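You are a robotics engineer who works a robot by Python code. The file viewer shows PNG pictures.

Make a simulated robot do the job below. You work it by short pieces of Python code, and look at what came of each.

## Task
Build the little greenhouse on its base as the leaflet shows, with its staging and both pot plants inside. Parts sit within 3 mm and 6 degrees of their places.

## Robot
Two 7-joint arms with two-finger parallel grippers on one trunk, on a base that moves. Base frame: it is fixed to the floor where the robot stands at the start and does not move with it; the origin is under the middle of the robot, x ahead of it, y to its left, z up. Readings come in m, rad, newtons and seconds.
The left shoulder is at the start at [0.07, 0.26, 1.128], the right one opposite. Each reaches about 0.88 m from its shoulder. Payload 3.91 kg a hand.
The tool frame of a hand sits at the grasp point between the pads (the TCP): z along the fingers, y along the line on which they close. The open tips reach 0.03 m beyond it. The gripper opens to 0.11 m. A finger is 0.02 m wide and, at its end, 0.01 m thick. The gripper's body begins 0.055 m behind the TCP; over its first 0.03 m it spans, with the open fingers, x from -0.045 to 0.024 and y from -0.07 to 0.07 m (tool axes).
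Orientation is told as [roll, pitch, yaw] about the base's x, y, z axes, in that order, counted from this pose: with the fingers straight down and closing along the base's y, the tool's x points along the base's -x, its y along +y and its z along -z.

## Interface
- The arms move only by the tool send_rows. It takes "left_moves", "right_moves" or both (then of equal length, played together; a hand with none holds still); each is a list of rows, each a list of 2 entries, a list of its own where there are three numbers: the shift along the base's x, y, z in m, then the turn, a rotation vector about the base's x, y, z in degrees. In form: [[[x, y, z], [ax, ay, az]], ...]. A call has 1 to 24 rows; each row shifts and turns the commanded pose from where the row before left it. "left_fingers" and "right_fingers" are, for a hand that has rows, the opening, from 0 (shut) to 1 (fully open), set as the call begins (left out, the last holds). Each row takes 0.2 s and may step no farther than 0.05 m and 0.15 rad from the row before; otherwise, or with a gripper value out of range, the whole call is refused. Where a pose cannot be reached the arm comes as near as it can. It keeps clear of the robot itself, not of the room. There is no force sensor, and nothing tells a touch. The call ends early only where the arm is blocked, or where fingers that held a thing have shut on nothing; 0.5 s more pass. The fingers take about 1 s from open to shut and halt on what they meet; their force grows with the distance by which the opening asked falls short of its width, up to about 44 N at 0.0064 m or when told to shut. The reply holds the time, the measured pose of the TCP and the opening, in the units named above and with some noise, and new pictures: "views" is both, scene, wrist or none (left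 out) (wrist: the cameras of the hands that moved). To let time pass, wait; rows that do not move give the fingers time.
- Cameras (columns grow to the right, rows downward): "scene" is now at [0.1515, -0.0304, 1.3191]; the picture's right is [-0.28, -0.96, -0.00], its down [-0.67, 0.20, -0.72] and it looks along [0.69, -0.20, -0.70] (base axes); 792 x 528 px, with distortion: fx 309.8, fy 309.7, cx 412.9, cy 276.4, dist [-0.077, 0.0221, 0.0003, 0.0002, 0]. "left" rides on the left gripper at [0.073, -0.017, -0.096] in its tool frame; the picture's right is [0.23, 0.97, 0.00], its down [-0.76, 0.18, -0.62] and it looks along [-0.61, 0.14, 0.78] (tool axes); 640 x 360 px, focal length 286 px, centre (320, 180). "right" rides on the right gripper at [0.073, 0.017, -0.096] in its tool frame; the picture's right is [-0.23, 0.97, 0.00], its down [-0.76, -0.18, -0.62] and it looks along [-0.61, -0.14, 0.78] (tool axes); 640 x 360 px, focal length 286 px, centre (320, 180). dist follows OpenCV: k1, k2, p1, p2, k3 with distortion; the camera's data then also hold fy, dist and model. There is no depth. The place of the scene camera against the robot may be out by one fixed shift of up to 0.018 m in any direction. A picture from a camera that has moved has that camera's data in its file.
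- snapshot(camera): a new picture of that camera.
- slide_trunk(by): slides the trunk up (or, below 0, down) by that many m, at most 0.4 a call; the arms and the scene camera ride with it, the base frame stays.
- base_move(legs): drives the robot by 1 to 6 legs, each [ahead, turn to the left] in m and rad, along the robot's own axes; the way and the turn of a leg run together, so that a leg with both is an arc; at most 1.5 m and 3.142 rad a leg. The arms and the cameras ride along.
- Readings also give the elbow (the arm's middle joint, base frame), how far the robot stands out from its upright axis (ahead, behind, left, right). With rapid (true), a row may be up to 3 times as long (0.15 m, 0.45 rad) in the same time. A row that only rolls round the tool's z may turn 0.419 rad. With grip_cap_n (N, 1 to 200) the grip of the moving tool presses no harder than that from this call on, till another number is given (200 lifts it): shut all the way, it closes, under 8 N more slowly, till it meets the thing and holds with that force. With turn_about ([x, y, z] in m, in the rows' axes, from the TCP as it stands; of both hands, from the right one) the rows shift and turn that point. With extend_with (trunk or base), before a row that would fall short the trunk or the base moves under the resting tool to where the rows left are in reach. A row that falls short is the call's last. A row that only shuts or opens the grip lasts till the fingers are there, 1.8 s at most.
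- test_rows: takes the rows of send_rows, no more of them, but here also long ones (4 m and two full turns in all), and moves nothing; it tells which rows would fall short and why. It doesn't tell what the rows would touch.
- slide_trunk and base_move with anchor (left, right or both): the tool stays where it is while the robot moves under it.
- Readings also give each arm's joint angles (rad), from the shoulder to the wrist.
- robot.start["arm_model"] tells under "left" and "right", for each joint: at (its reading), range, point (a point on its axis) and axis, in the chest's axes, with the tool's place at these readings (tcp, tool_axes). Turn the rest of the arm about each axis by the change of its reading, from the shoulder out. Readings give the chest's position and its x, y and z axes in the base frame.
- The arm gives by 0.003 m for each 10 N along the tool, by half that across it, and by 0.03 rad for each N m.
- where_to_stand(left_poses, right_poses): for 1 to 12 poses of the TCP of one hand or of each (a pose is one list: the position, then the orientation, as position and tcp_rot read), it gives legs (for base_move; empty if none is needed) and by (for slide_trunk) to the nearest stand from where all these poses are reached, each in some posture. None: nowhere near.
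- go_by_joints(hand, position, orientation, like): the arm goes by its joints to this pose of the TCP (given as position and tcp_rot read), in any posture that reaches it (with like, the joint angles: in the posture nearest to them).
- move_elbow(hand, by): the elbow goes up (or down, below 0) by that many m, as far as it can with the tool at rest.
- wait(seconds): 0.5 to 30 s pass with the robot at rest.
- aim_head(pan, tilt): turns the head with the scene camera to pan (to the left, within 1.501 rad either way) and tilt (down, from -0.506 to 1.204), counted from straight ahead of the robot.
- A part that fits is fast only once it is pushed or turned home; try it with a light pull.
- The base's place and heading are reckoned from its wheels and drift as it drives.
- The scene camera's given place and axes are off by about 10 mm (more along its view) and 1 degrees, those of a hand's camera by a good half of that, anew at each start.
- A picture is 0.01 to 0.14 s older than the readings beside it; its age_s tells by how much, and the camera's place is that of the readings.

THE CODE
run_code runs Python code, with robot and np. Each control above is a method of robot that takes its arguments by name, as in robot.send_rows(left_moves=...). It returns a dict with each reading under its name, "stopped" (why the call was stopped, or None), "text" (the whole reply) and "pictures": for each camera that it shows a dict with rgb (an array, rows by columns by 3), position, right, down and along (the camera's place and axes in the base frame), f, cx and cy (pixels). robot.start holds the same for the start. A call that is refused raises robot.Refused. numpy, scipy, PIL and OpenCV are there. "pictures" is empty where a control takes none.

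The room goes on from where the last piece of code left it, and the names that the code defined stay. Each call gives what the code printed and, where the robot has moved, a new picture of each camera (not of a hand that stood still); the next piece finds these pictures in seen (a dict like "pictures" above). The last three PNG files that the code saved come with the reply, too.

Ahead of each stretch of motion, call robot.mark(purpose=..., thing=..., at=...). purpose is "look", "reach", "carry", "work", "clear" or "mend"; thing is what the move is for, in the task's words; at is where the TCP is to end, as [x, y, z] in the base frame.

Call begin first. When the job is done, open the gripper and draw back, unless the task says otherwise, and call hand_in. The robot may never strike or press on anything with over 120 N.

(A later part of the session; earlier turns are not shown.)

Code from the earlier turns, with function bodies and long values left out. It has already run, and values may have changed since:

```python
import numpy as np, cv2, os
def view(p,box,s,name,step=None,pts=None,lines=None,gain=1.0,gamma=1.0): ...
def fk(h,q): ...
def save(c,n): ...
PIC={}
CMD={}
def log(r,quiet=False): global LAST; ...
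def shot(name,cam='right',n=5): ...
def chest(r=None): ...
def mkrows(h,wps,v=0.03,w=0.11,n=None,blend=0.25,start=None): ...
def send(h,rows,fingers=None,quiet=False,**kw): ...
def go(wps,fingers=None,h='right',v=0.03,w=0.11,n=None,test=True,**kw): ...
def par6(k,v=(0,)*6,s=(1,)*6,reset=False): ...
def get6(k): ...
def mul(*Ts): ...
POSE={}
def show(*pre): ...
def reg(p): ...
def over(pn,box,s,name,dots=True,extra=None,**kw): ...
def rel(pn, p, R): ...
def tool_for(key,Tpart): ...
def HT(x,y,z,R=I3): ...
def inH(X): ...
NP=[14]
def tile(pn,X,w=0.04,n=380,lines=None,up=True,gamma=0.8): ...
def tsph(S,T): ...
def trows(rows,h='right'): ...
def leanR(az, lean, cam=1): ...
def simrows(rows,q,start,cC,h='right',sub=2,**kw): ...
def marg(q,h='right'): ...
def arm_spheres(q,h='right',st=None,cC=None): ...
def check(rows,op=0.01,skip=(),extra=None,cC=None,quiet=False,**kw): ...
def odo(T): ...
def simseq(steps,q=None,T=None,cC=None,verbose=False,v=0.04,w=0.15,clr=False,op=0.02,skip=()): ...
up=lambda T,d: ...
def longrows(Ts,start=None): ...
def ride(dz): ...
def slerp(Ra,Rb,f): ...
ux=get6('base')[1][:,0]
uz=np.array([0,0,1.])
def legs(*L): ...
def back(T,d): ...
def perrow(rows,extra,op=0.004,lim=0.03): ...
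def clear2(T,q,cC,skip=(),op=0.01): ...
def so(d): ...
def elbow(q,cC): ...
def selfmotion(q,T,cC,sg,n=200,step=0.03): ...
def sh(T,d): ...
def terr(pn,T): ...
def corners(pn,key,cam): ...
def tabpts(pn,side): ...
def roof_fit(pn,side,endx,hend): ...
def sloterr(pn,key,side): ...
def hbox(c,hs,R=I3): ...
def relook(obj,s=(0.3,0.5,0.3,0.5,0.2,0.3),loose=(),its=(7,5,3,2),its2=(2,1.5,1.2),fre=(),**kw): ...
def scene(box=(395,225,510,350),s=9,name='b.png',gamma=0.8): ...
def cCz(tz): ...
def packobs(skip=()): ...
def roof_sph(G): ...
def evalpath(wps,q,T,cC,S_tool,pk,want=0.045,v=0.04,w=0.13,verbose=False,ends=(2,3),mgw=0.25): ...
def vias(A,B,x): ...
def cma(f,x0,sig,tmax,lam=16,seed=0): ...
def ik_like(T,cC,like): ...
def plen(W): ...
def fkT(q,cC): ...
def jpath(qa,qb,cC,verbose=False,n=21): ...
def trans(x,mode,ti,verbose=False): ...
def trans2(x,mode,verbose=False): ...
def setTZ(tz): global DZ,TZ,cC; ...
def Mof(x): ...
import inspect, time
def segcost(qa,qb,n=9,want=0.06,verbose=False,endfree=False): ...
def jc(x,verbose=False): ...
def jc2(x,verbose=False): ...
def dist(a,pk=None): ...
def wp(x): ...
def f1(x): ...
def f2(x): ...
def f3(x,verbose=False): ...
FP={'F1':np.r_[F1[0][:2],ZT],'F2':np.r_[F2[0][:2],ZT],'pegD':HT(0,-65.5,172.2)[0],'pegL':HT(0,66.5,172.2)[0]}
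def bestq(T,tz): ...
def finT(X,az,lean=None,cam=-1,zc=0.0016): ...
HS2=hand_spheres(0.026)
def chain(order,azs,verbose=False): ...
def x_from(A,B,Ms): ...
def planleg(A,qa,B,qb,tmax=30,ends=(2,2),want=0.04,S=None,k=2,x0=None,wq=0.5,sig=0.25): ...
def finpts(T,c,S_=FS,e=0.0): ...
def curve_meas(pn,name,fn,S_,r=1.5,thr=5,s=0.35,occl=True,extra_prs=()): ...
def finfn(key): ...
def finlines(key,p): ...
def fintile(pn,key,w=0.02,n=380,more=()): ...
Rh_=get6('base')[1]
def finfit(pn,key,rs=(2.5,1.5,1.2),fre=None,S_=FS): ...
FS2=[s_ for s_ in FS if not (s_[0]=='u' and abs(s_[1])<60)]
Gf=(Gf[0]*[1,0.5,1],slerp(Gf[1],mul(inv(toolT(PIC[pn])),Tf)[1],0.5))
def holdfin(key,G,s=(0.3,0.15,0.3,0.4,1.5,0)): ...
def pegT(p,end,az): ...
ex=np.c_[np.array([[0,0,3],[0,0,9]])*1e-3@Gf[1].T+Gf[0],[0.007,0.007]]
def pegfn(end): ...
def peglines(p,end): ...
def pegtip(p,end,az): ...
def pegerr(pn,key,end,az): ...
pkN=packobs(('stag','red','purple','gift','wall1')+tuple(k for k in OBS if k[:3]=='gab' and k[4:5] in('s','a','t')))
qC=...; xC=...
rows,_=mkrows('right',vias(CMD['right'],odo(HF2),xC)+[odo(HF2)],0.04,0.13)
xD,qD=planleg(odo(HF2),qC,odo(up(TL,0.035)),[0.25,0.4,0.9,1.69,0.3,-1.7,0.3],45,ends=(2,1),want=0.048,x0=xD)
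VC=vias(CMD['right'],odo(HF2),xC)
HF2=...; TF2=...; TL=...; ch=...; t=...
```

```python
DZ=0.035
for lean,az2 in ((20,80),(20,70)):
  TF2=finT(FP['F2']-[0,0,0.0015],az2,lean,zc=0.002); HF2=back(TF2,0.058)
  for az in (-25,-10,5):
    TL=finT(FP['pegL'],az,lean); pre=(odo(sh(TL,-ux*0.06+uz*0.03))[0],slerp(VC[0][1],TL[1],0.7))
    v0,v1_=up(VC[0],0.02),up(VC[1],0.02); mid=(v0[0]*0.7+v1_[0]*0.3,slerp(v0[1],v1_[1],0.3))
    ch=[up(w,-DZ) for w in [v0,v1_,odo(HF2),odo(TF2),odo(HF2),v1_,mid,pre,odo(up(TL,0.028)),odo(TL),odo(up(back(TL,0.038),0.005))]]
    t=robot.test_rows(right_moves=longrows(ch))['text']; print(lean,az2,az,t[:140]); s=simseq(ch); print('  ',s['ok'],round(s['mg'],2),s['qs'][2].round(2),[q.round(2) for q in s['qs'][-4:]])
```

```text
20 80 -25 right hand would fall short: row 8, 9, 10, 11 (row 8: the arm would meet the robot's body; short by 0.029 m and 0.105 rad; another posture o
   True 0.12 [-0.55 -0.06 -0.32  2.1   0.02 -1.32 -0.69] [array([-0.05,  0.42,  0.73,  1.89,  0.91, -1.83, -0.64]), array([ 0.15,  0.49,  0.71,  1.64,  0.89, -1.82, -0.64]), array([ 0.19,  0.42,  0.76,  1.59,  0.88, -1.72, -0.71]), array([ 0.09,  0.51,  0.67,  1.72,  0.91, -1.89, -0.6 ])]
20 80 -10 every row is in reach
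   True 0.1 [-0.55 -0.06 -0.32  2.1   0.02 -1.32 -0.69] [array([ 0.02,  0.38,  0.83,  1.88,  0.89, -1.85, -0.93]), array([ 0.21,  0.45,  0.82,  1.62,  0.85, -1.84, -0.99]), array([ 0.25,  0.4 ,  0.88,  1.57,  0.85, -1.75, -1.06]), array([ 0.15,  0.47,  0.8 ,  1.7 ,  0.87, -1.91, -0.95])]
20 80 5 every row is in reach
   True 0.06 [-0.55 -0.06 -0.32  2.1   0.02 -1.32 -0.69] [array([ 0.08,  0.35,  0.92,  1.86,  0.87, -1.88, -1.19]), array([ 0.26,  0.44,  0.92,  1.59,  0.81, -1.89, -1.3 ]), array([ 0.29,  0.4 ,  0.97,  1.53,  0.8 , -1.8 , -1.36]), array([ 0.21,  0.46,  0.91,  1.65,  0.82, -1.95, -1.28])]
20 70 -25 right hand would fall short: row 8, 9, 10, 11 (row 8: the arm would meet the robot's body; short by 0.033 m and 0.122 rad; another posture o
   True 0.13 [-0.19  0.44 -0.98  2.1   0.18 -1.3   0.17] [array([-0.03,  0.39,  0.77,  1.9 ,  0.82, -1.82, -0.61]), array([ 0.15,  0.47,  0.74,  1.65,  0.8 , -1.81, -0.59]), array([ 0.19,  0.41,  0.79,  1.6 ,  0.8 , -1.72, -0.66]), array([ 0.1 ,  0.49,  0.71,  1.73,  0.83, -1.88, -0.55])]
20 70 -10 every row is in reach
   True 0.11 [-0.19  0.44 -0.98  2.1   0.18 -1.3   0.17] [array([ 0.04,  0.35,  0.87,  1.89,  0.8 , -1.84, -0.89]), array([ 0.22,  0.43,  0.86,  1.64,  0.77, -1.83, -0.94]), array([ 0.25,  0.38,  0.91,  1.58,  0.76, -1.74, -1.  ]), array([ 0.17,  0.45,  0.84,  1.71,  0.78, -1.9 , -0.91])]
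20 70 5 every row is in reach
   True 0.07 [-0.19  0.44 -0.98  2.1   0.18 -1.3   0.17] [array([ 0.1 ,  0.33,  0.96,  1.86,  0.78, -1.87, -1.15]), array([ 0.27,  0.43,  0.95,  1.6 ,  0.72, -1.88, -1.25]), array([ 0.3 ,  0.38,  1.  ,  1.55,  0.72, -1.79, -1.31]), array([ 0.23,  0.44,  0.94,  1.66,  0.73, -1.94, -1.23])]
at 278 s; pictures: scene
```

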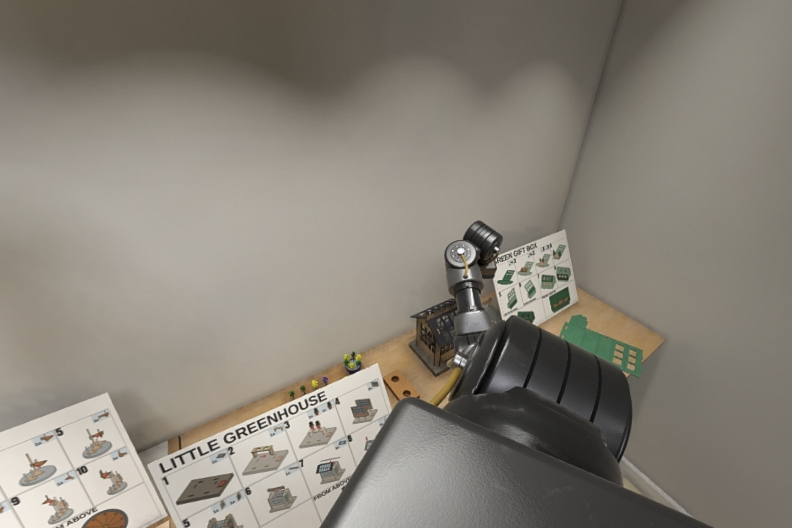

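```python
def smin(q):
    x,R,Pp,A=fk('right',q); return np.linalg.svd(np.r_[np.cross(A,x-Pp).T,0.3*A.T])[1][-1]
cC=cCz(chest()[0][2]+DZ); A_=up(CMD['right'],DZ); q0=np.array(LAST['right_joint angles']); print('now',smin(q0))
def trip(az2,azm,lm,az=-3,zv=85):
    TF2=finT(FP['F2']-[0,0,0.0015],az2,20,zc=0.002); HF2=back(TF2,0.058); TL=finT(FP['pegL'],az,20)
    va=odo((HT(-110,20,230)[0],leanR(10.85-20,26,-1))); vb=odo((HT(-325,275,zv)[0],leanR(10.85+azm,lm,-1))); vc=odo((HT(-150,100,200)[0],leanR(10.85+az,24,-1))); pre=odo(sh(TL,-ux*0.06+uz*0.032))
    return [va,vb,odo(HF2)],[odo(TF2),odo(HF2),vb,vc,pre,odo(up(TL,0.028)),odo(TL)]
out=[]
for az2 in (0,15,30,45,100,115):
  for azm,lm in ((-10,15),(15,15),(40,10),(15,22),(70,5)):
    a,b=trip(az2,azm,lm); r1,e=mkrows('right',a,0.04,0.13,start=A_); tr=simrows(r1,q0,A_,cC,sub=1); s=simseq(b,tr[-1][1],e,cC)
    ok=all(t[2] for t in tr) and s['ok']
    if ok: print(az2,azm,lm,len(r1),'marg %.2f %.2f'%(min(marg(t[1]) for t in tr),s['mg']),'smin %.3f pick %.3f'%(min(smin(t[1]) for t in tr),smin(s['qs'][0])),s['qs'][0].round(2),inH(elbow(s['qs'][0],cC)).round(0),s['qs'][-2].round(2))
```

```text
now 0.11064111759655558
0 70 5 27 marg 0.01 0.01 smin 0.008 pick 0.098 [-0.41 -0.31 -0.61  1.67  1.24 -0.75 -0.24] [-634.  390.  273.] [ 0.22  0.48  0.81  1.59  0.99 -1.88 -1.23]
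15 70 5 25 marg 0.01 0.01 smin 0.005 pick 0.091 [-0.48 -0.32 -0.52  1.75  1.04 -0.77 -0.44] [-654.  378.  281.] [ 0.22  0.48  0.81  1.59  0.99 -1.88 -1.23]
115 70 5 25 marg 0.01 0.01 smin 0.046 pick 0.058 [-0.42 -0.39  0.06  1.85 -0.09 -1.42 -1.62] [-638.  399.  277.] [ 0.23  0.45  0.86  1.61  0.86 -1.86 -1.16]
at 278 s; pictures: none, as the robot has not moved
```

```python
def tripC(x):
    TF2=finT(FP['F2']-[0,0,0.0015],x[12]*40,20,zc=0.002); B=odo(back(TF2,0.058)); return vias(A_,B,x[:12])+[B],odo(TF2)
def fC(x,verbose=False):
    W_,G_=tripC(x); rows,e=mkrows('right',W_,0.04,0.13,start=A_); n=len(rows); tr=simrows(rows+mkrows('right',[G_],n=2,start=e)[0],q0,A_,cC,sub=1); c=0.05*n+4*plen([A_]+W_); qp=q0
    for i,(Ti,qi,ok) in enumerate(tr):
        d1=dist(tsph(HS2,Ti),pkN); d2=dist(arm_spheres(qi,cC=cC),pkN); sm=smin(qi)
        if i<n: c+=30*max(0,0.05-d1[0])
        c+=25*max(0,0.06-d2[0])+2*max(0,0.22-marg(qi))+1*max(0,-0.05-qi[1])+(0 if ok else 2)+0.15*np.linalg.norm(qi-qp)+2*max(0,np.abs(qi-qp).max()-0.25)+(3 if i<n-1 else 12)*max(0,0.06-sm); qp=qi
        if verbose: print(i,inH(Ti[0]).round(0),(Ti[1][:,2]@Rh_).round(2),qi.round(2),ok,'m%.2f s%.3f'%(marg(qi),sm),'tool %d %s'%(d1[0]*1e3,d1[1]),'arm %d %s'%(d2[0]*1e3,d2[1]),inH(elbow(qi,cC)).round(0))
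    return c
B=odo(back(finT(FP['F2'],65,20),0.058)); x0=np.r_[x_from(A_,B,[up(VC[0],0.02),up(VC[1],0.02)]),65/40]; print(fC(x0))
xC2=cma(fC,x0,0.2,85); fC(xC2,True); print(xC2[12]*40)
```

```text
7.576959943556061
gens 119 best 6.13
0 [-27. -45. 275.] [ 0.32 -0.21 -0.93] [ 0.17  0.63  0.93  1.5   0.91 -1.8  -0.86] True m0.20 s0.106 tool 50 fin1 arm 159 leaf [-290.  154.  324.]
1 [-48. -15. 261.] [ 0.36 -0.28 -0.89] [ 0.06  0.52  0.88  1.69  0.94 -1.75 -0.87] True m0.25 s0.087 tool 53 fin1 arm 163 leaf [-330.  170.  294.]
2 [-70.  14. 247.] [ 0.4  -0.34 -0.85] [-0.03  0.42  0.83  1.85  0.96 -1.67 -0.88] True m0.34 s0.066 tool 63 ridge arm 145 leaf [-372.  186.  271.]
3 [-94.  42. 233.] [ 0.38 -0.31 -0.87] [-0.12  0.38  0.77  1.94  0.95 -1.72 -0.87] True m0.28 s0.066 tool 69 roof2 arm 129 leaf [-405.  182.  266.]
4 [-118.   70.  218.] [ 0.35 -0.28 -0.9 ] [-0.21  0.35  0.7   2.02  0.92 -1.76 -0.86] True m0.25 s0.066 tool 72 roof2 arm 120 leaf [-435.  179.  263.]
5 [-141.   98.  204.] [ 0.32 -0.25 -0.91] [-0.28  0.32  0.63  2.09  0.89 -1.78 -0.85] True m0.23 s0.065 tool 79 roof2 arm 116 leaf [-464.  177.  262.]
6 [-165.  126.  190.] [ 0.28 -0.23 -0.93] [-0.35  0.3   0.56  2.15  0.86 -1.79 -0.82] True m0.22 s0.064 tool 84 leaf arm 120 leaf [-490.  174.  264.]
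7 [-189.  153.  176.] [ 0.24 -0.22 -0.95] [-0.42  0.28  0.47  2.2   0.81 -1.79 -0.78] True m0.22 s0.062 tool 63 leaf arm 128 leaf [-513.  170.  268.]
8 [-213.  181.  162.] [ 0.2  -0.2  -0.96] [-0.48  0.27  0.37  2.24  0.75 -1.78 -0.73] True m0.22 s0.060 tool 51 leaf arm 125 leaf [-533.  165.  274.]
9 [-237.  209.  147.] [ 0.16 -0.19 -0.97] [-0.53  0.28  0.27  2.27  0.68 -1.77 -0.65] True m0.23 s0.058 tool 53 leaf arm 119 leaf [-547.  158.  281.]
10 [-261.  236.  133.] [ 0.11 -0.19 -0.98] [-0.56  0.29  0.16  2.28  0.6  -1.77 -0.57] True m0.23 s0.057 tool 59 leaf arm 119 leaf [-556.  150.  287.]
11 [-285.  264.  119.] [ 0.07 -0.19 -0.98] [-0.58  0.32  0.04  2.28  0.51 -1.77 -0.47] True m0.23 s0.058 tool 56 leaf arm 123 leaf [-558.  144.  292.]
12 [-309.  292.  105.] [ 0.02 -0.19 -0.98] [-0.58  0.34 -0.07  2.27  0.42 -1.78 -0.38] True m0.23 s0.060 tool 49 leaf arm 131 leaf [-555.  140.  293.]
13 [-332.  320.   91.] [-0.02 -0.2  -0.98] [-0.56  0.35 -0.19  2.24  0.33 -1.79 -0.31] True m0.21 s0.065 tool 54 leaf arm 138 leaf [-548.  143.  290.]
14 [-349.  353.   83.] [-0.03 -0.17 -0.99] [-0.54  0.34 -0.28  2.23  0.28 -1.77 -0.27] True m0.23 s0.063 tool 64 leaf arm 150 leaf [-547.  152.  284.]
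15 [-359.  390.   80.] [ 0.01 -0.08 -1.  ] [-0.53  0.31 -0.34  2.23  0.24 -1.69 -0.27] True m0.28 s0.052 tool 65 table arm 165 leaf [-552.  162.  280.]
16 [-368.  428.   77.] [ 0.04  0.01 -1.  ] [-0.51  0.28 -0.4   2.22  0.21 -1.61 -0.28] True m0.29 s0.041 tool 63 table arm 177 leaf [-555.  173.  275.]
17 [-377.  466.   75.] [ 0.06  0.11 -0.99] [-0.5   0.25 -0.46  2.2   0.18 -1.53 -0.31] True m0.31 s0.031 tool 61 table arm 188 leaf [-559.  187.  270.]
18 [-387.  505.   73.] [ 0.07  0.2  -0.98] [-0.49  0.2  -0.49  2.17  0.15 -1.43 -0.36] True m0.34 s0.023 tool 58 table arm 196 leaf [-569.  205.  266.]
19 [-396.  543.   70.] [ 0.08  0.3  -0.95] [-0.5   0.11 -0.46  2.13  0.08 -1.34 -0.45] True m0.39 s0.020 tool 56 table arm 203 leaf [-589.  232.  263.]
20 [-399.  558.   69.] [ 0.07  0.33 -0.94] [-0.5   0.07 -0.44  2.1   0.03 -1.3  -0.47] True m0.41 s0.021 tool 55 table arm 204 leaf [-597.  244.  263.]
21 [-397.  568.   42.] [ 0.07  0.33 -0.94] [-0.48  0.05 -0.44  2.    0.02 -1.23 -0.47] True m0.45 s0.033 tool 28 table arm 186 table [-593.  255.  259.]
22 [-395.  577.   15.] [ 0.07  0.33 -0.94] [-0.44  0.03 -0.43  1.89  0.02 -1.15 -0.47] True m0.43 s0.045 tool 1 table arm 165 table [-587.  266.  255.]
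77.54330915714903
at 278 s; pictures: none, as the robot has not moved
```

```python
W_,G_=tripC(xC2); TL=finT(FP['pegL'],-3,20); pre=odo(sh(TL,-ux*0.06+uz*0.032)); vc=odo((HT(-150,110,205)[0],leanR(10.85-15,22,-1))); VC2=W_
ch=[up(w,-DZ) for w in W_+[G_,W_[2],W_[1],vc,pre,odo(up(TL,0.028)),odo(TL),odo(up(back(TL,0.038),0.005))]]
t=robot.test_rows(right_moves=longrows(ch))['text']; print(t[:300])
if 'every row is in reach' in t:
    robot.mark(purpose='reach',thing='second finial',at=G_[0].tolist())
    ride(DZ); cC=chest(); rows,_=mkrows('right',W_,0.04,0.13); check(rows,0.028); assert trows(rows)
    send('right',rows,0.028); print(inH(LAST['right_elbow']).round(0))
    NP[0]+=1; pn='R%d'%NP[0]; reg(shot(pn))
    par6('f2',s=(5,5,0.7,0,0,0),reset=True); POSE['f2']=lambda p:mul((FP['F2']-[0,0,0.0012],Rh_),get6('f2'))
    save(fintile(pn,'f2',0.03,700),'a.png')
```

```text
right hand would fall short: row 2, 6, 7 (row 2: the arm would meet the robot's body; short by 0.102 m and 0.297 rad; another posture of the arm reaches the last pose; with extend_with the robot looks for a place from which the rows are in reach)
at 278 s; pictures: scene
```

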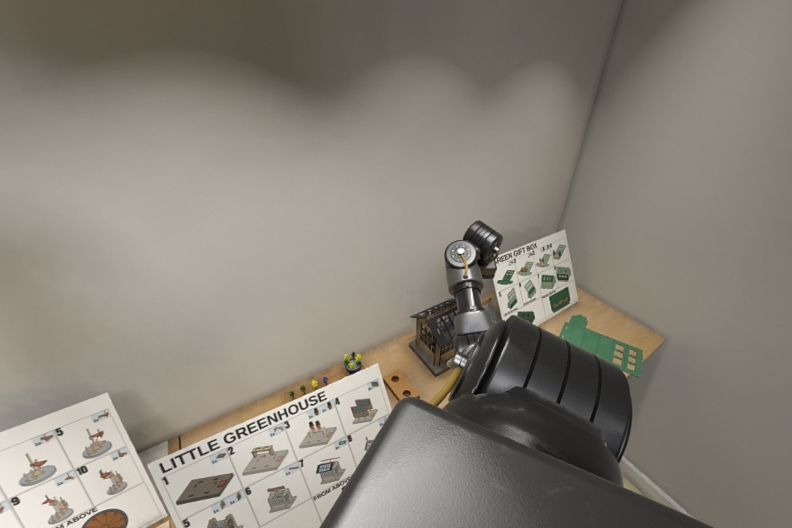

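```python
exec(inspect.getsource(fC).replace("+(0 if ok else 2)","+(0 if ok else 2)+6*max(0,-qi[5]-np.interp(abs(qi[6]),[0.5,0.75,1.0],[1.62,1.68,1.84]))*(i>0)"))
B=odo(back(finT(FP['F2'],78,20),0.058)); x0=np.r_[x_from(A_,B,[up(VC[0],0.01),up(VC[1],0.005)]),78/40]; print(fC(x0))
xC2=cma(fC,x0,0.15,70); fC(xC2,True); print(xC2[12]*40)
W_,G_=tripC(xC2); VC2=W_; vc=odo((HT(-150,100,195)[0],leanR(10.85-3,24,-1)))
ch=[up(w,-DZ) for w in W_+[G_,W_[2],W_[1],vc,pre,odo(up(TL,0.028)),odo(TL),odo(up(back(TL,0.038),0.005))]]
t=robot.test_rows(right_moves=longrows(ch))['text']; print(t[:300])
if 'every row is in reach' in t:
    robot.mark(purpose='reach',thing='second finial',at=G_[0].tolist())
    ride(DZ); cC=chest(); rows,_=mkrows('right',W_,0.04,0.13); check(rows,0.028); c=perrow(rows,None,0.028); assert trows(rows) and c[:,1].min()>0.035
    send('right',rows,0.028); print(inH(LAST['right_elbow']).round(0))
    NP[0]+=1; pn='R%d'%NP[0]; reg(shot(pn))
    par6('f2',s=(5,5,0.7,0,0,0),reset=True); POSE['f2']=lambda p:mul((FP['F2']-[0,0,0.0012],Rh_),get6('f2'))
    save(fintile(pn,'f2',0.03,700),'a.png')
```

```text
7.0264828780742254
gens 100 best 6.27
0 [-23. -50. 277.] [ 0.32 -0.21 -0.92] [ 0.18  0.63  0.93  1.48  0.91 -1.79 -0.87] True m0.22 s0.106 tool 49 fin1 arm 156 leaf [-285.  155.  327.]
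1 [-34. -30. 270.] [ 0.38 -0.3  -0.88] [ 0.12  0.54  0.91  1.63  0.94 -1.71 -0.89] True m0.30 s0.087 tool 51 fin1 arm 155 leaf [-312.  172.  301.]
2 [-46. -10. 262.] [ 0.43 -0.37 -0.82] [ 0.07  0.44  0.89  1.77  0.95 -1.59 -0.92] True m0.41 s0.064 tool 55 fin1 arm 144 leaf [-339.  195.  279.]
3 [-66.  14. 250.] [ 0.44 -0.36 -0.82] [ 0.    0.38  0.86  1.87  0.94 -1.61 -0.96] True m0.40 s0.058 tool 63 ridge arm 138 leaf [-369.  202.  266.]
4 [-90.  41. 236.] [ 0.42 -0.31 -0.85] [-0.08  0.33  0.82  1.96  0.92 -1.67 -0.98] True m0.34 s0.060 tool 70 gab2peg arm 128 leaf [-400.  203.  258.]
5 [-115.   69.  222.] [ 0.39 -0.27 -0.88] [-0.15  0.29  0.78  2.03  0.89 -1.72 -1.01] True m0.29 s0.061 tool 73 roof2 arm 120 leaf [-430.  206.  253.]
6 [-140.   96.  207.] [ 0.36 -0.23 -0.9 ] [-0.21  0.24  0.74  2.1   0.86 -1.75 -1.04] True m0.26 s0.062 tool 80 roof2 arm 118 leaf [-458.  210.  249.]
7 [-164.  123.  193.] [ 0.32 -0.19 -0.93] [-0.27  0.19  0.69  2.16  0.83 -1.77 -1.06] True m0.23 s0.062 tool 89 roof2 arm 120 leaf [-486.  215.  248.]
8 [-189.  150.  178.] [ 0.28 -0.16 -0.95] [-0.33  0.15  0.63  2.2   0.79 -1.79 -1.08] True m0.22 s0.061 tool 72 leaf arm 127 leaf [-512.  219.  249.]
9 [-214.  177.  164.] [ 0.23 -0.13 -0.96] [-0.38  0.12  0.56  2.24  0.75 -1.79 -1.08] True m0.22 s0.060 tool 64 leaf arm 136 leaf [-537.  222.  252.]
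10 [-238.  205.  149.] [ 0.18 -0.11 -0.98] [-0.44  0.09  0.47  2.27  0.69 -1.79 -1.07] True m0.22 s0.059 tool 68 leaf arm 133 leaf [-560.  224.  257.]
11 [-263.  232.  135.] [ 0.13 -0.09 -0.99] [-0.49  0.07  0.39  2.28  0.63 -1.78 -1.04] True m0.23 s0.058 tool 66 leaf arm 130 leaf [-580.  223.  263.]
12 [-287.  259.  120.] [ 0.07 -0.08 -0.99] [-0.54  0.07  0.29  2.29  0.56 -1.77 -1.  ] True m0.23 s0.057 tool 62 leaf arm 130 leaf [-596.  220.  270.]
13 [-312.  287.  106.] [ 0.01 -0.08 -1.  ] [-0.57  0.08  0.18  2.28  0.47 -1.76 -0.94] True m0.24 s0.057 tool 50 leaf arm 133 leaf [-605.  214.  276.]
14 [-332.  317.   94.] [-0.03 -0.07 -1.  ] [-0.59  0.08  0.08  2.27  0.4  -1.75 -0.87] True m0.25 s0.057 tool 53 leaf arm 140 leaf [-610.  211.  279.]
15 [-344.  353.   90.] [ 0.   -0.01 -1.  ] [-0.6   0.05  0.01  2.27  0.37 -1.68 -0.85] True m0.24 s0.047 tool 65 leaf arm 154 leaf [-621.  222.  280.]
16 [-355.  391.   86.] [ 0.02  0.05 -1.  ] [-0.61  0.03 -0.07  2.27  0.33 -1.61 -0.82] True m0.25 s0.039 tool 72 table arm 166 leaf [-628.  231.  280.]
17 [-365.  429.   82.] [ 0.04  0.12 -0.99] [-0.6   0.01 -0.15  2.25  0.29 -1.54 -0.78] True m0.27 s0.030 tool 68 table arm 177 leaf [-631.  238.  280.]
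18 [-375.  467.   78.] [ 0.06  0.18 -0.98] [-0.59  0.02 -0.24  2.22  0.25 -1.47 -0.73] True m0.30 s0.023 tool 64 table arm 187 leaf [-630.  242.  278.]
19 [-386.  505.   75.] [ 0.07  0.24 -0.97] [-0.57  0.03 -0.34  2.18  0.23 -1.4  -0.67] True m0.34 s0.019 tool 60 table arm 196 leaf [-621.  243.  273.]
20 [-396.  543.   71.] [ 0.08  0.31 -0.95] [-0.53  0.04 -0.44  2.13  0.23 -1.32 -0.64] True m0.39 s0.019 tool 57 table arm 204 leaf [-610.  247.  267.]
21 [-400.  558.   69.] [ 0.09  0.33 -0.94] [-0.51  0.04 -0.48  2.1   0.23 -1.29 -0.64] True m0.41 s0.021 tool 55 table arm 207 leaf [-608.  252.  265.]
22 [-398.  568.   42.] [ 0.09  0.33 -0.94] [-0.51 -0.03 -0.41  2.    0.15 -1.22 -0.64] True m0.38 s0.033 tool 28 table arm 190 table [-616.  273.  264.]
23 [-395.  577.   15.] [ 0.09  0.33 -0.94] [-0.48 -0.06 -0.37  1.89  0.11 -1.14 -0.63] True m0.35 s0.045 tool 1 table arm 167 table [-612.  287.  261.]
75.79687686974967
every row is in reach
t 279.4 R [ 0.9475 -0.4283  1.0965] [ -0.23 -20.28 -19.02] op 0.0279 q [ 0.22  0.68  0.93  1.39  0.94 -1.81 -0.9 ] chest [0.2116, 0.0244, 1.4259]
rows 22 {'leaf': (48, 13), 'fin1': (49, 0)} ok True marg 0.21 end q [-0.53  0.01 -0.46  2.11  0.27 -1.29 -0.71]

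t 284.2 R [0.4614 0.1032 0.887 ] [  0.   -19.88  86.57] op 0.0279 q [-0.55 -0.08 -0.36  2.11  0.26 -1.3  -0.83] chest [0.2104, 0.0244, 1.4267]
   meas-cmd mm [ 5.6 -1.2  0.6] deg [-0.03  0.04 -0.03]
[-640.  286.  271.]
at 284 s; pictures: scene, right, left, a.png
```

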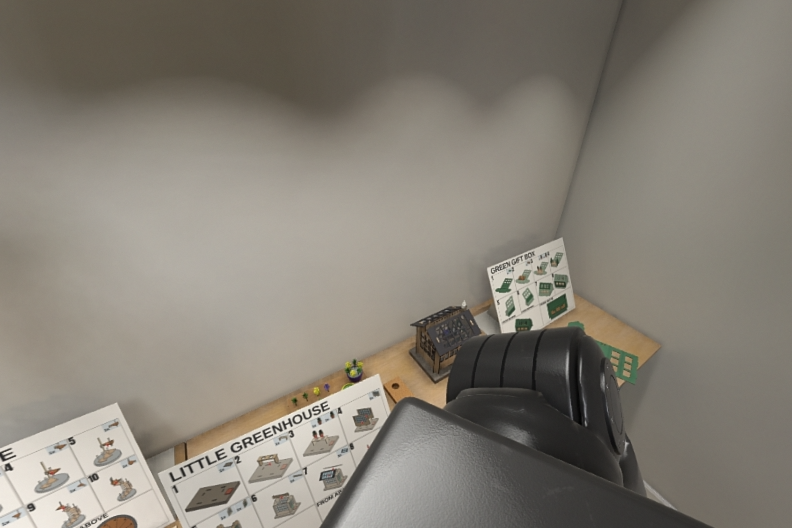

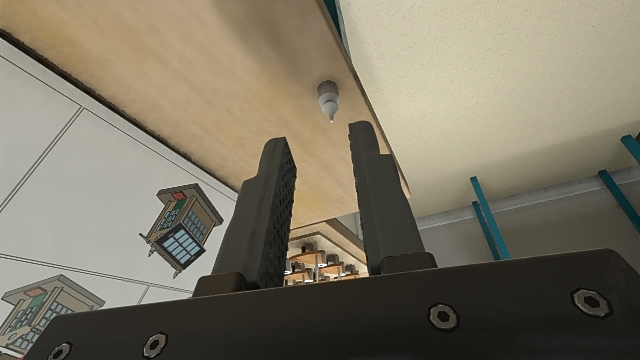

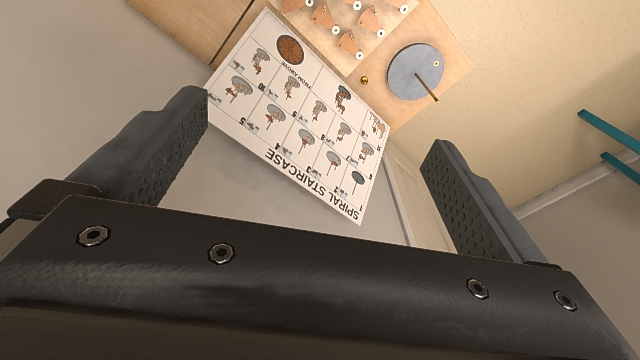

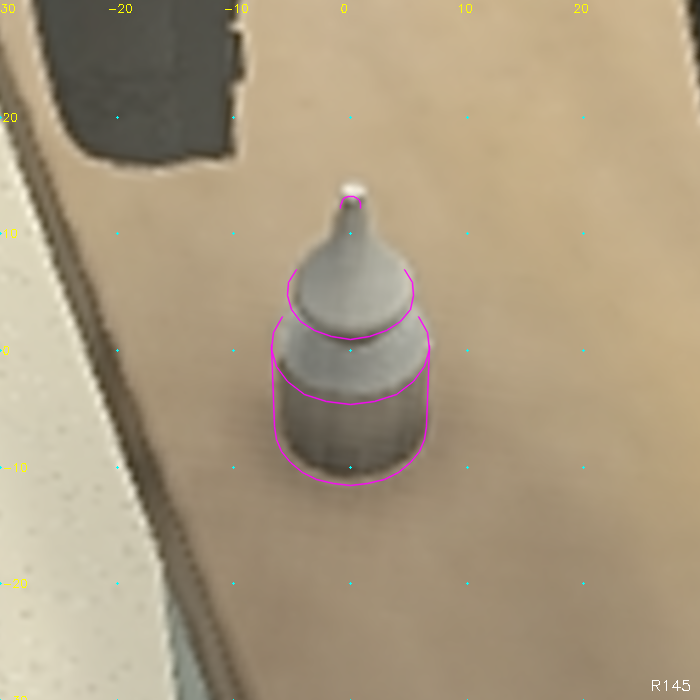

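```python
finfit(pn,'f2',rs=(3,2,1.5,1.2),S_=FS2); show('f2.'); pnA=pn
AZ2=xC2[12]*40; TF2=finT(POSE['f2'](None)[0],AZ2,20,zc=0.0022)
a=rel(pn,*back(TF2,0.02)); b=odo(back(TF2,0.02)); w=((a[0]+b[0])/2,b[1]); print((a[0]-b[0])*1e3)
go([w],v=0.012,fingers=0.034)
NP[0]+=1; pn='R%d'%NP[0]; reg(shot(pn)); finfit(pn,'f2',rs=(4,2.5,1.5,1.2),fre=['pic'+pn+'.'],S_=FS2); terr(pn,back(TF2,0.02)); show('pic'+pn)
save(fintile(pn,'f2',0.03,700),'a.png')
```

```text
fin 35 med 0.82 in tool [[2.72, 4.74, 94.48], [-0.69, 4.75, 85.08]]
f2. x=0.92(0.16) y=1.96(0.43) z=-1.51(0.52) a=0.00(0.00) b=0.00(0.00) c=0.00(0.00)
[-5.1493  1.3165 -0.398 ]
t 285.7 R [0.457  0.1193 0.8504] [  0.   -19.88  86.57] op 0.0336 q [-0.52 -0.1  -0.35  1.96  0.16 -1.19 -0.74] chest [0.2106, 0.0243, 1.4266]
   meas-cmd mm [ 2.  -0.9  0.5] deg [-0.03  0.09 -0.  ]
  fin 32 med 0.79 in tool [[4.35, -0.26, 53.86], [0.93, -0.25, 44.46]]
  tool err (house axes) [-0.38 -0.69 -0.51] [ 0.06  0.08 -0.06]
picR146 .x=0.38(0.23) .y=0.30(0.10) .z=-0.07(0.42) .a=0.01(0.10) .b=-0.01(0.10) .c=-0.00(0.10)
at 286 s; pictures: scene, right, a.png
```

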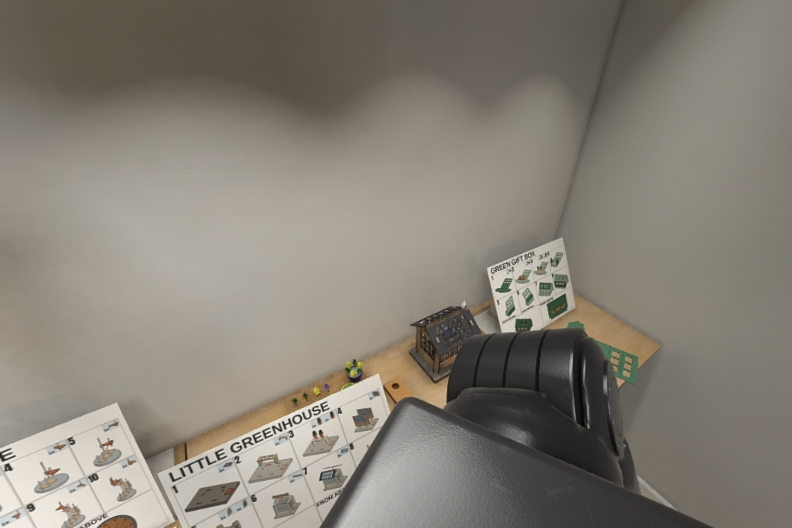

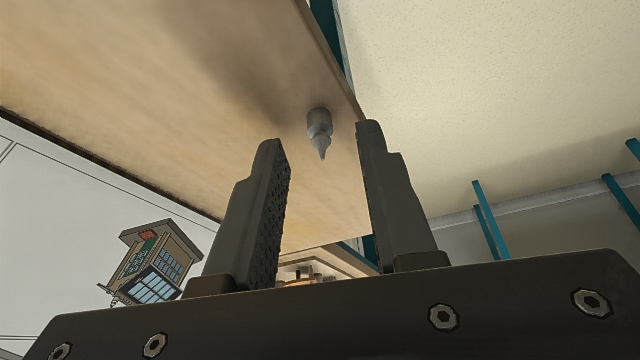

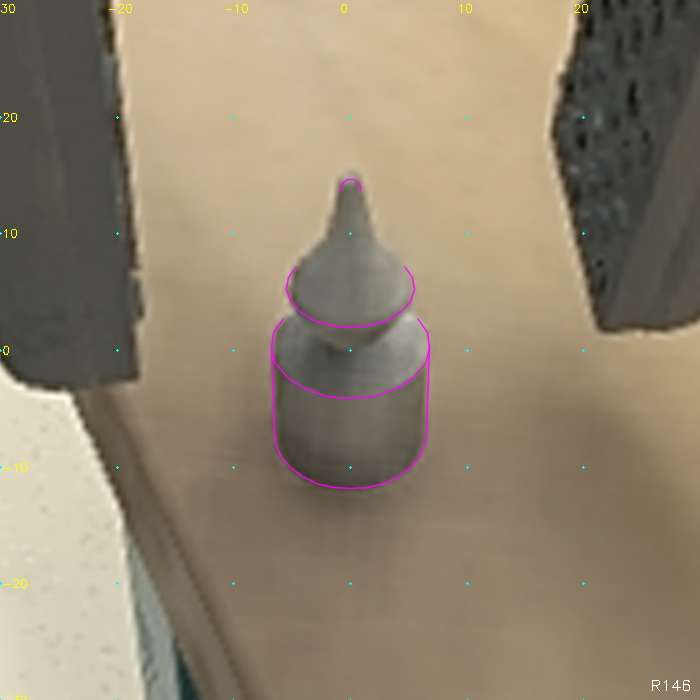

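```python
w=rel(pn,*up(TF2,0.001)); w=(w[0]+[0.001,-0.0002,0],w[1])
go([w],v=0.007,test=False)
NP[0]+=1; pn='R%d'%NP[0]; reg(shot(pn)); finfit(pn,'f2',rs=(4,2.5,1.5,1.2),fre=['pic'+pn+'.'],S_=FS2); terr(pn,TF2); show('pic'+pn); pn0=pn
a=view(PIC['R138'],(280,105,360,195),9,None,gamma=0.7); b=view(PIC[pn],(280,105,360,195),9,None,gamma=0.7); save(np.hstack([a,b]),'b.png')
save(fintile(pn,'f2',0.03,700),'a.png')
```

```text
t 286.8 R [0.4578 0.1284 0.8341] [  0.   -19.88  86.46] op 0.0336 q [-0.49 -0.11 -0.33  1.89  0.13 -1.15 -0.73] chest [0.2105, 0.0245, 1.4266]
   meas-cmd mm [1.6 0.5 1.5] deg [ 0.02  0.16 -0.16]
  fin 31 med 0.75 in tool [[6.66, 0.03, 36.01], [3.24, 0.04, 26.61]]
  tool err (house axes) [0.22 0.66 2.3 ] [ 0.03  0.06 -0.14]
picR147 .x=1.02(0.22) .y=0.41(0.08) .z=0.14(0.35) .a=0.02(0.10) .b=-0.01(0.10) .c=-0.01(0.10)
at 287 s; pictures: scene, right, b.png, a.png
```

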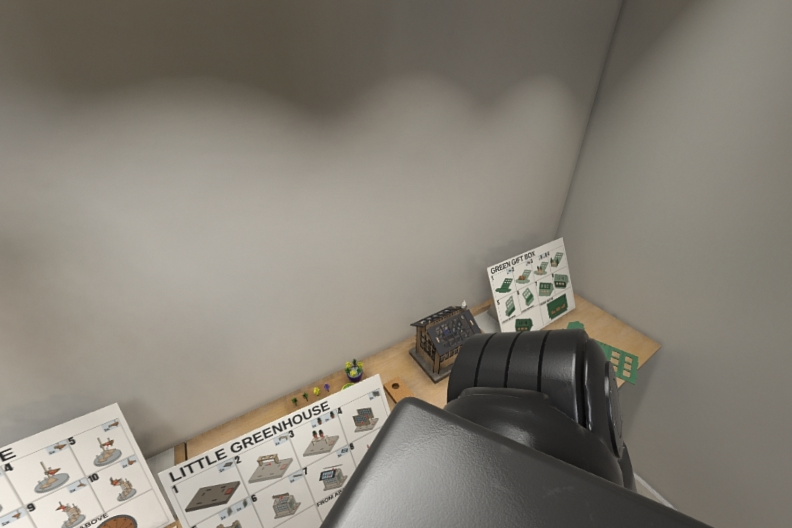

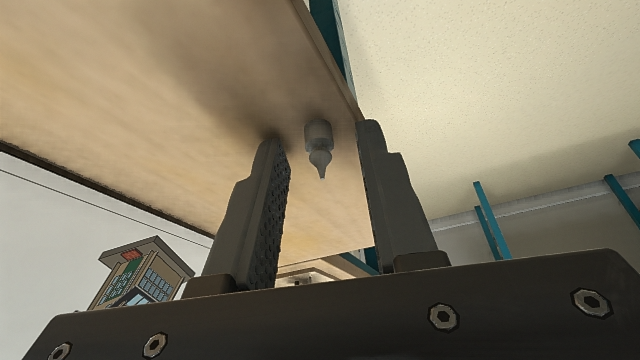

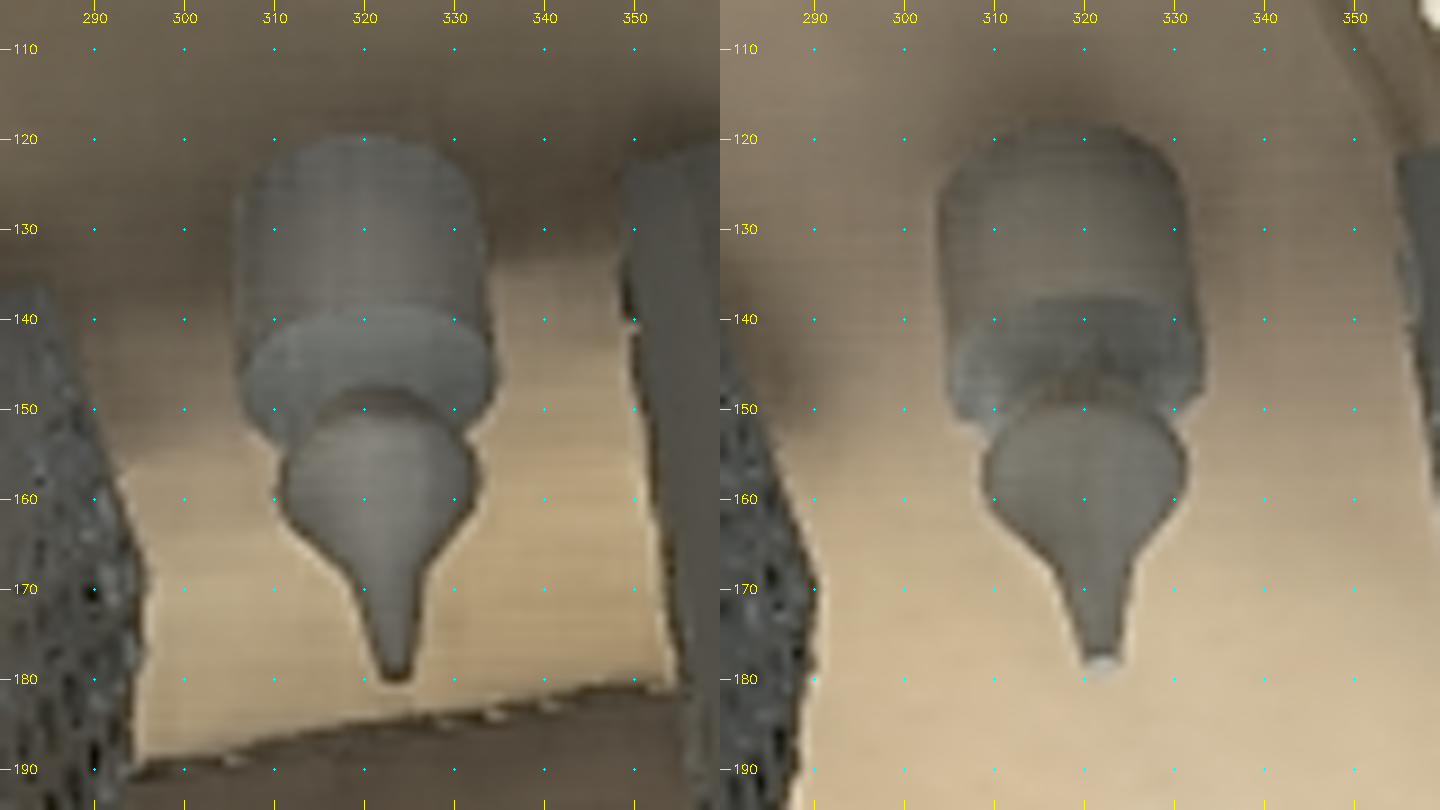

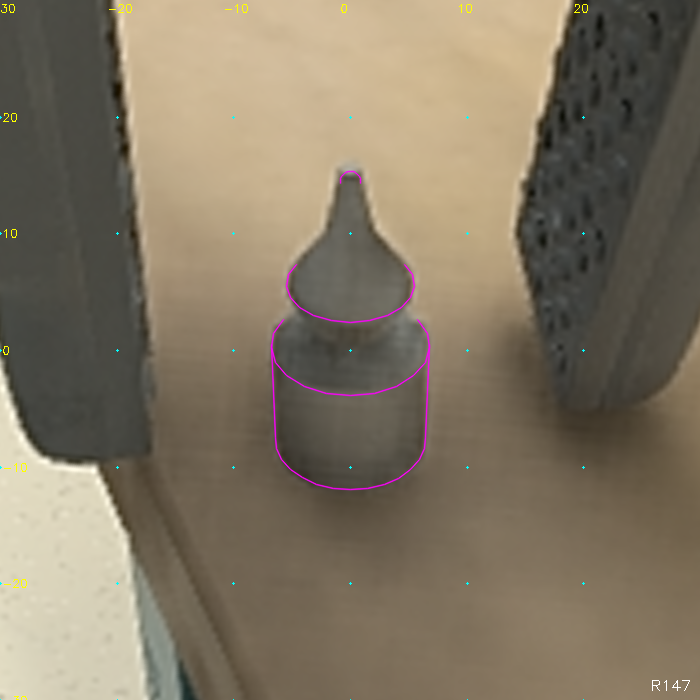

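```python
send('right',[[[0,-0.0002,-0.0012],[0,0,0]]]+[[[0,0,0],[0,0,0]]]*3,0.0,grip_cap_n=30)
NP[0]+=1; pn='R%d'%NP[0]; reg(shot(pn))
key=holdfin('f2H',(Gf[0],Gf[1]),s=(1.5,0.15,1.5,0.3,0.3,0)); finfit(pn,key,rs=(3,2,1.5,1.2),S_=FS2); show(key)
a=view(PIC['R139'],(280,105,360,195),9,None,gamma=0.7); b=view(PIC[pn],(280,105,360,195),9,None,gamma=0.7); save(np.hstack([a,b]),'b.png')
PL=pegT(PIC[pn],1,-3); TL=tool_for(key,PL); print(inH(PL[0])); pre=odo(sh(TL,-ux*0.06+uz*0.035))
rows=legs(([back(CMD['right'],0.04)],0.02),([(VC2[2][0]*0.8+VC2[1][0]*0.2,slerp(VC2[2][1],VC2[1][1],0.2)),VC2[1],vc,pre,odo(sh(TL,uz*0.032-ux*0.012))],0.042),([odo(up(TL,0.028))],0.012))
check(rows,0.012,extra=ex); print(trows(rows)); c=perrow(rows,ex,0.012,lim=0.045)
```

```text
t 288.0 R [0.4576 0.1274 0.8325] [  0.   -19.88  86.46] op 0.0117 q [-0.49 -0.11 -0.32  1.89  0.12 -1.15 -0.72] chest [0.2104, 0.0245, 1.4266]
   meas-cmd mm [ 1.9 -0.6  1.3] deg [-0.01  0.15 -0.18]
  fin 14 med 0.42 in tool [[6.34, 0.14, 32.62], [2.84, 0.1, 23.25]]
f2H .x=-1.08(0.42) .y=0.01(0.11) .z=0.78(0.34) .a=0.04(0.23) .b=0.13(0.29) .c=0.00(0.00)
[  1.5205  66.6343 172.0945]
rows 24 {'table': (-1, 0), 'leaf': (48, 10), 'ridge': (23, 23), 'gab2s+1': (45, 23), 'gab2a+1': (32, 23), 'gab2s-1': (46, 23), 'gab2a-1': (32, 23), 'gab2peg': (13, 23), 'roof1': (32, 23), 'roof2': (33, 23)} ok True marg 0.03 end q [ 0.23  0.48  0.81  1.57  0.99 -1.86 -1.25]
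True
  0 part table -1 hand table 5;  1 part table 12 hand table 18;  2 part table 25 hand table 32;  3 part table 36 hand table 43;  21 part gab2peg 27 hand gab2peg 32;  22 part gab2peg 14 hand gab2peg 22;  23 part gab2peg 12 hand gab2peg 20;
at 288 s; pictures: scene, right, b.png
```

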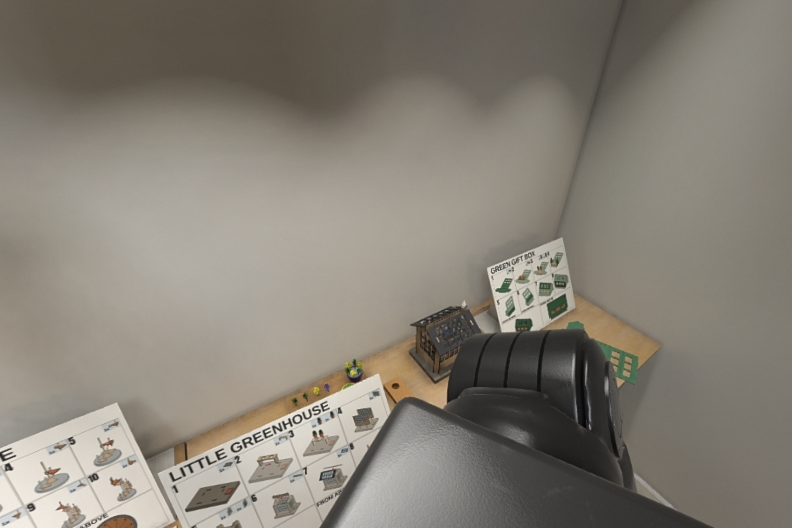

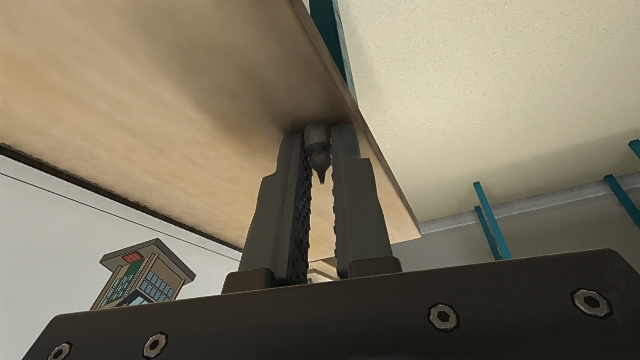

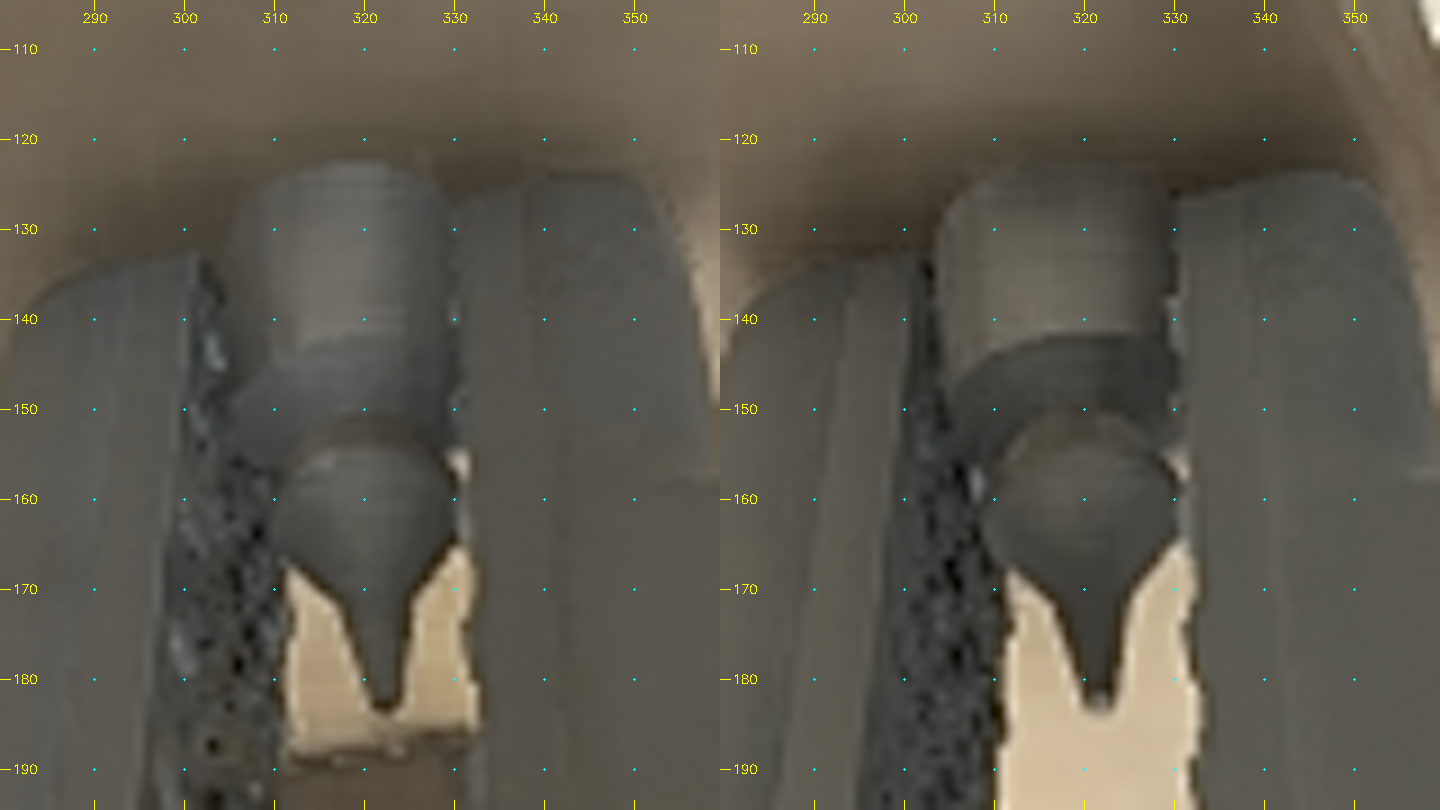

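```python
assert max(np.linalg.norm(r[0]) for r in rows)<0.05 and np.radians(max(np.linalg.norm(r[1]) for r in rows))<0.15
robot.mark(purpose='carry',thing='second finial',at=odo(TL)[0].tolist())
send('right',rows)
pn,_=relook(None,loose=['ridge'],its=(6,4,2.5,1.5)); finfit(pn,key,S_=FS2); show(key); e=pegerr(pn,key,1,-3)
kk=holdfin('tmpH',Gf,s=(1.5,0.15,1.5,0.3,0.3,0))
for p_ in ('R140','R141'): finfit(p_,kk,S_=FS2)
over(pn,(100,0,460,200),4,'a.png',gamma=0.7)
a=view(PIC['R140'],(280,80,360,195),8,None,gamma=0.7); b=view(PIC[pn],(280,80,360,195),8,None,gamma=0.7); save(np.hstack([a,b]),'b.png')
save(tile(pn,pegT(PIC[pn],1,0)[0]+uz*0.012,0.022,700,lines=finlines(key,PIC[pn])+peglines(PIC[pn],1)),'c.png')
```

```text
t 293.4 R [ 0.9368 -0.3054  1.053 ] [ -0.11 -20.8    7.85] op 0.0117 q [ 0.24  0.47  0.84  1.58  0.94 -1.86 -1.22] chest [0.2105, 0.0243, 1.4262]
   meas-cmd mm [ 1.5 -0.4  2.1] deg [ 0.22 -0.3  -0.07]
R149 {'base': (14, 0.56), 'stag': (15, 1.09), 'ridge': (157, 0.14), 'roof1': (103, 0.32), 'roof2': (314, 0.34), 'wall1': (29, 0.32), 'wall2': (12, 1.61), 'gab1': (8, 1.33)} 
   tool [ -2.02  65.89 233.28] est-cmd [ 2.08 -0.66  0.41] [ 0.08 -0.24 -0.36]
   ridgeLR149. [0.41, -0.64, 0.48, 1.46, 0.06, -0.38]
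  fin 16 med 0.58 in tool [[6.48, 0.14, 32.61], [2.98, 0.1, 23.24]]
f2H .x=-1.22(0.38) .y=0.01(0.11) .z=0.74(0.33) .a=0.05(0.23) .b=0.19(0.29) .c=0.00(0.00)
  peg [  1.93  66.63 172.39] finial-peg (house) [ 1.51 -1.03 28.1 ] tilt [-0.19 -0.04]
  fin 16 med 0.54 in tool [[5.89, 0.24, 33.21], [2.39, 0.21, 23.84]]
  fin 15 med 0.40 in tool [[5.85, 0.2, 33.23], [2.35, 0.18, 23.86]]
at 293 s; pictures: scene, right, a.png, b.png, c.png
```

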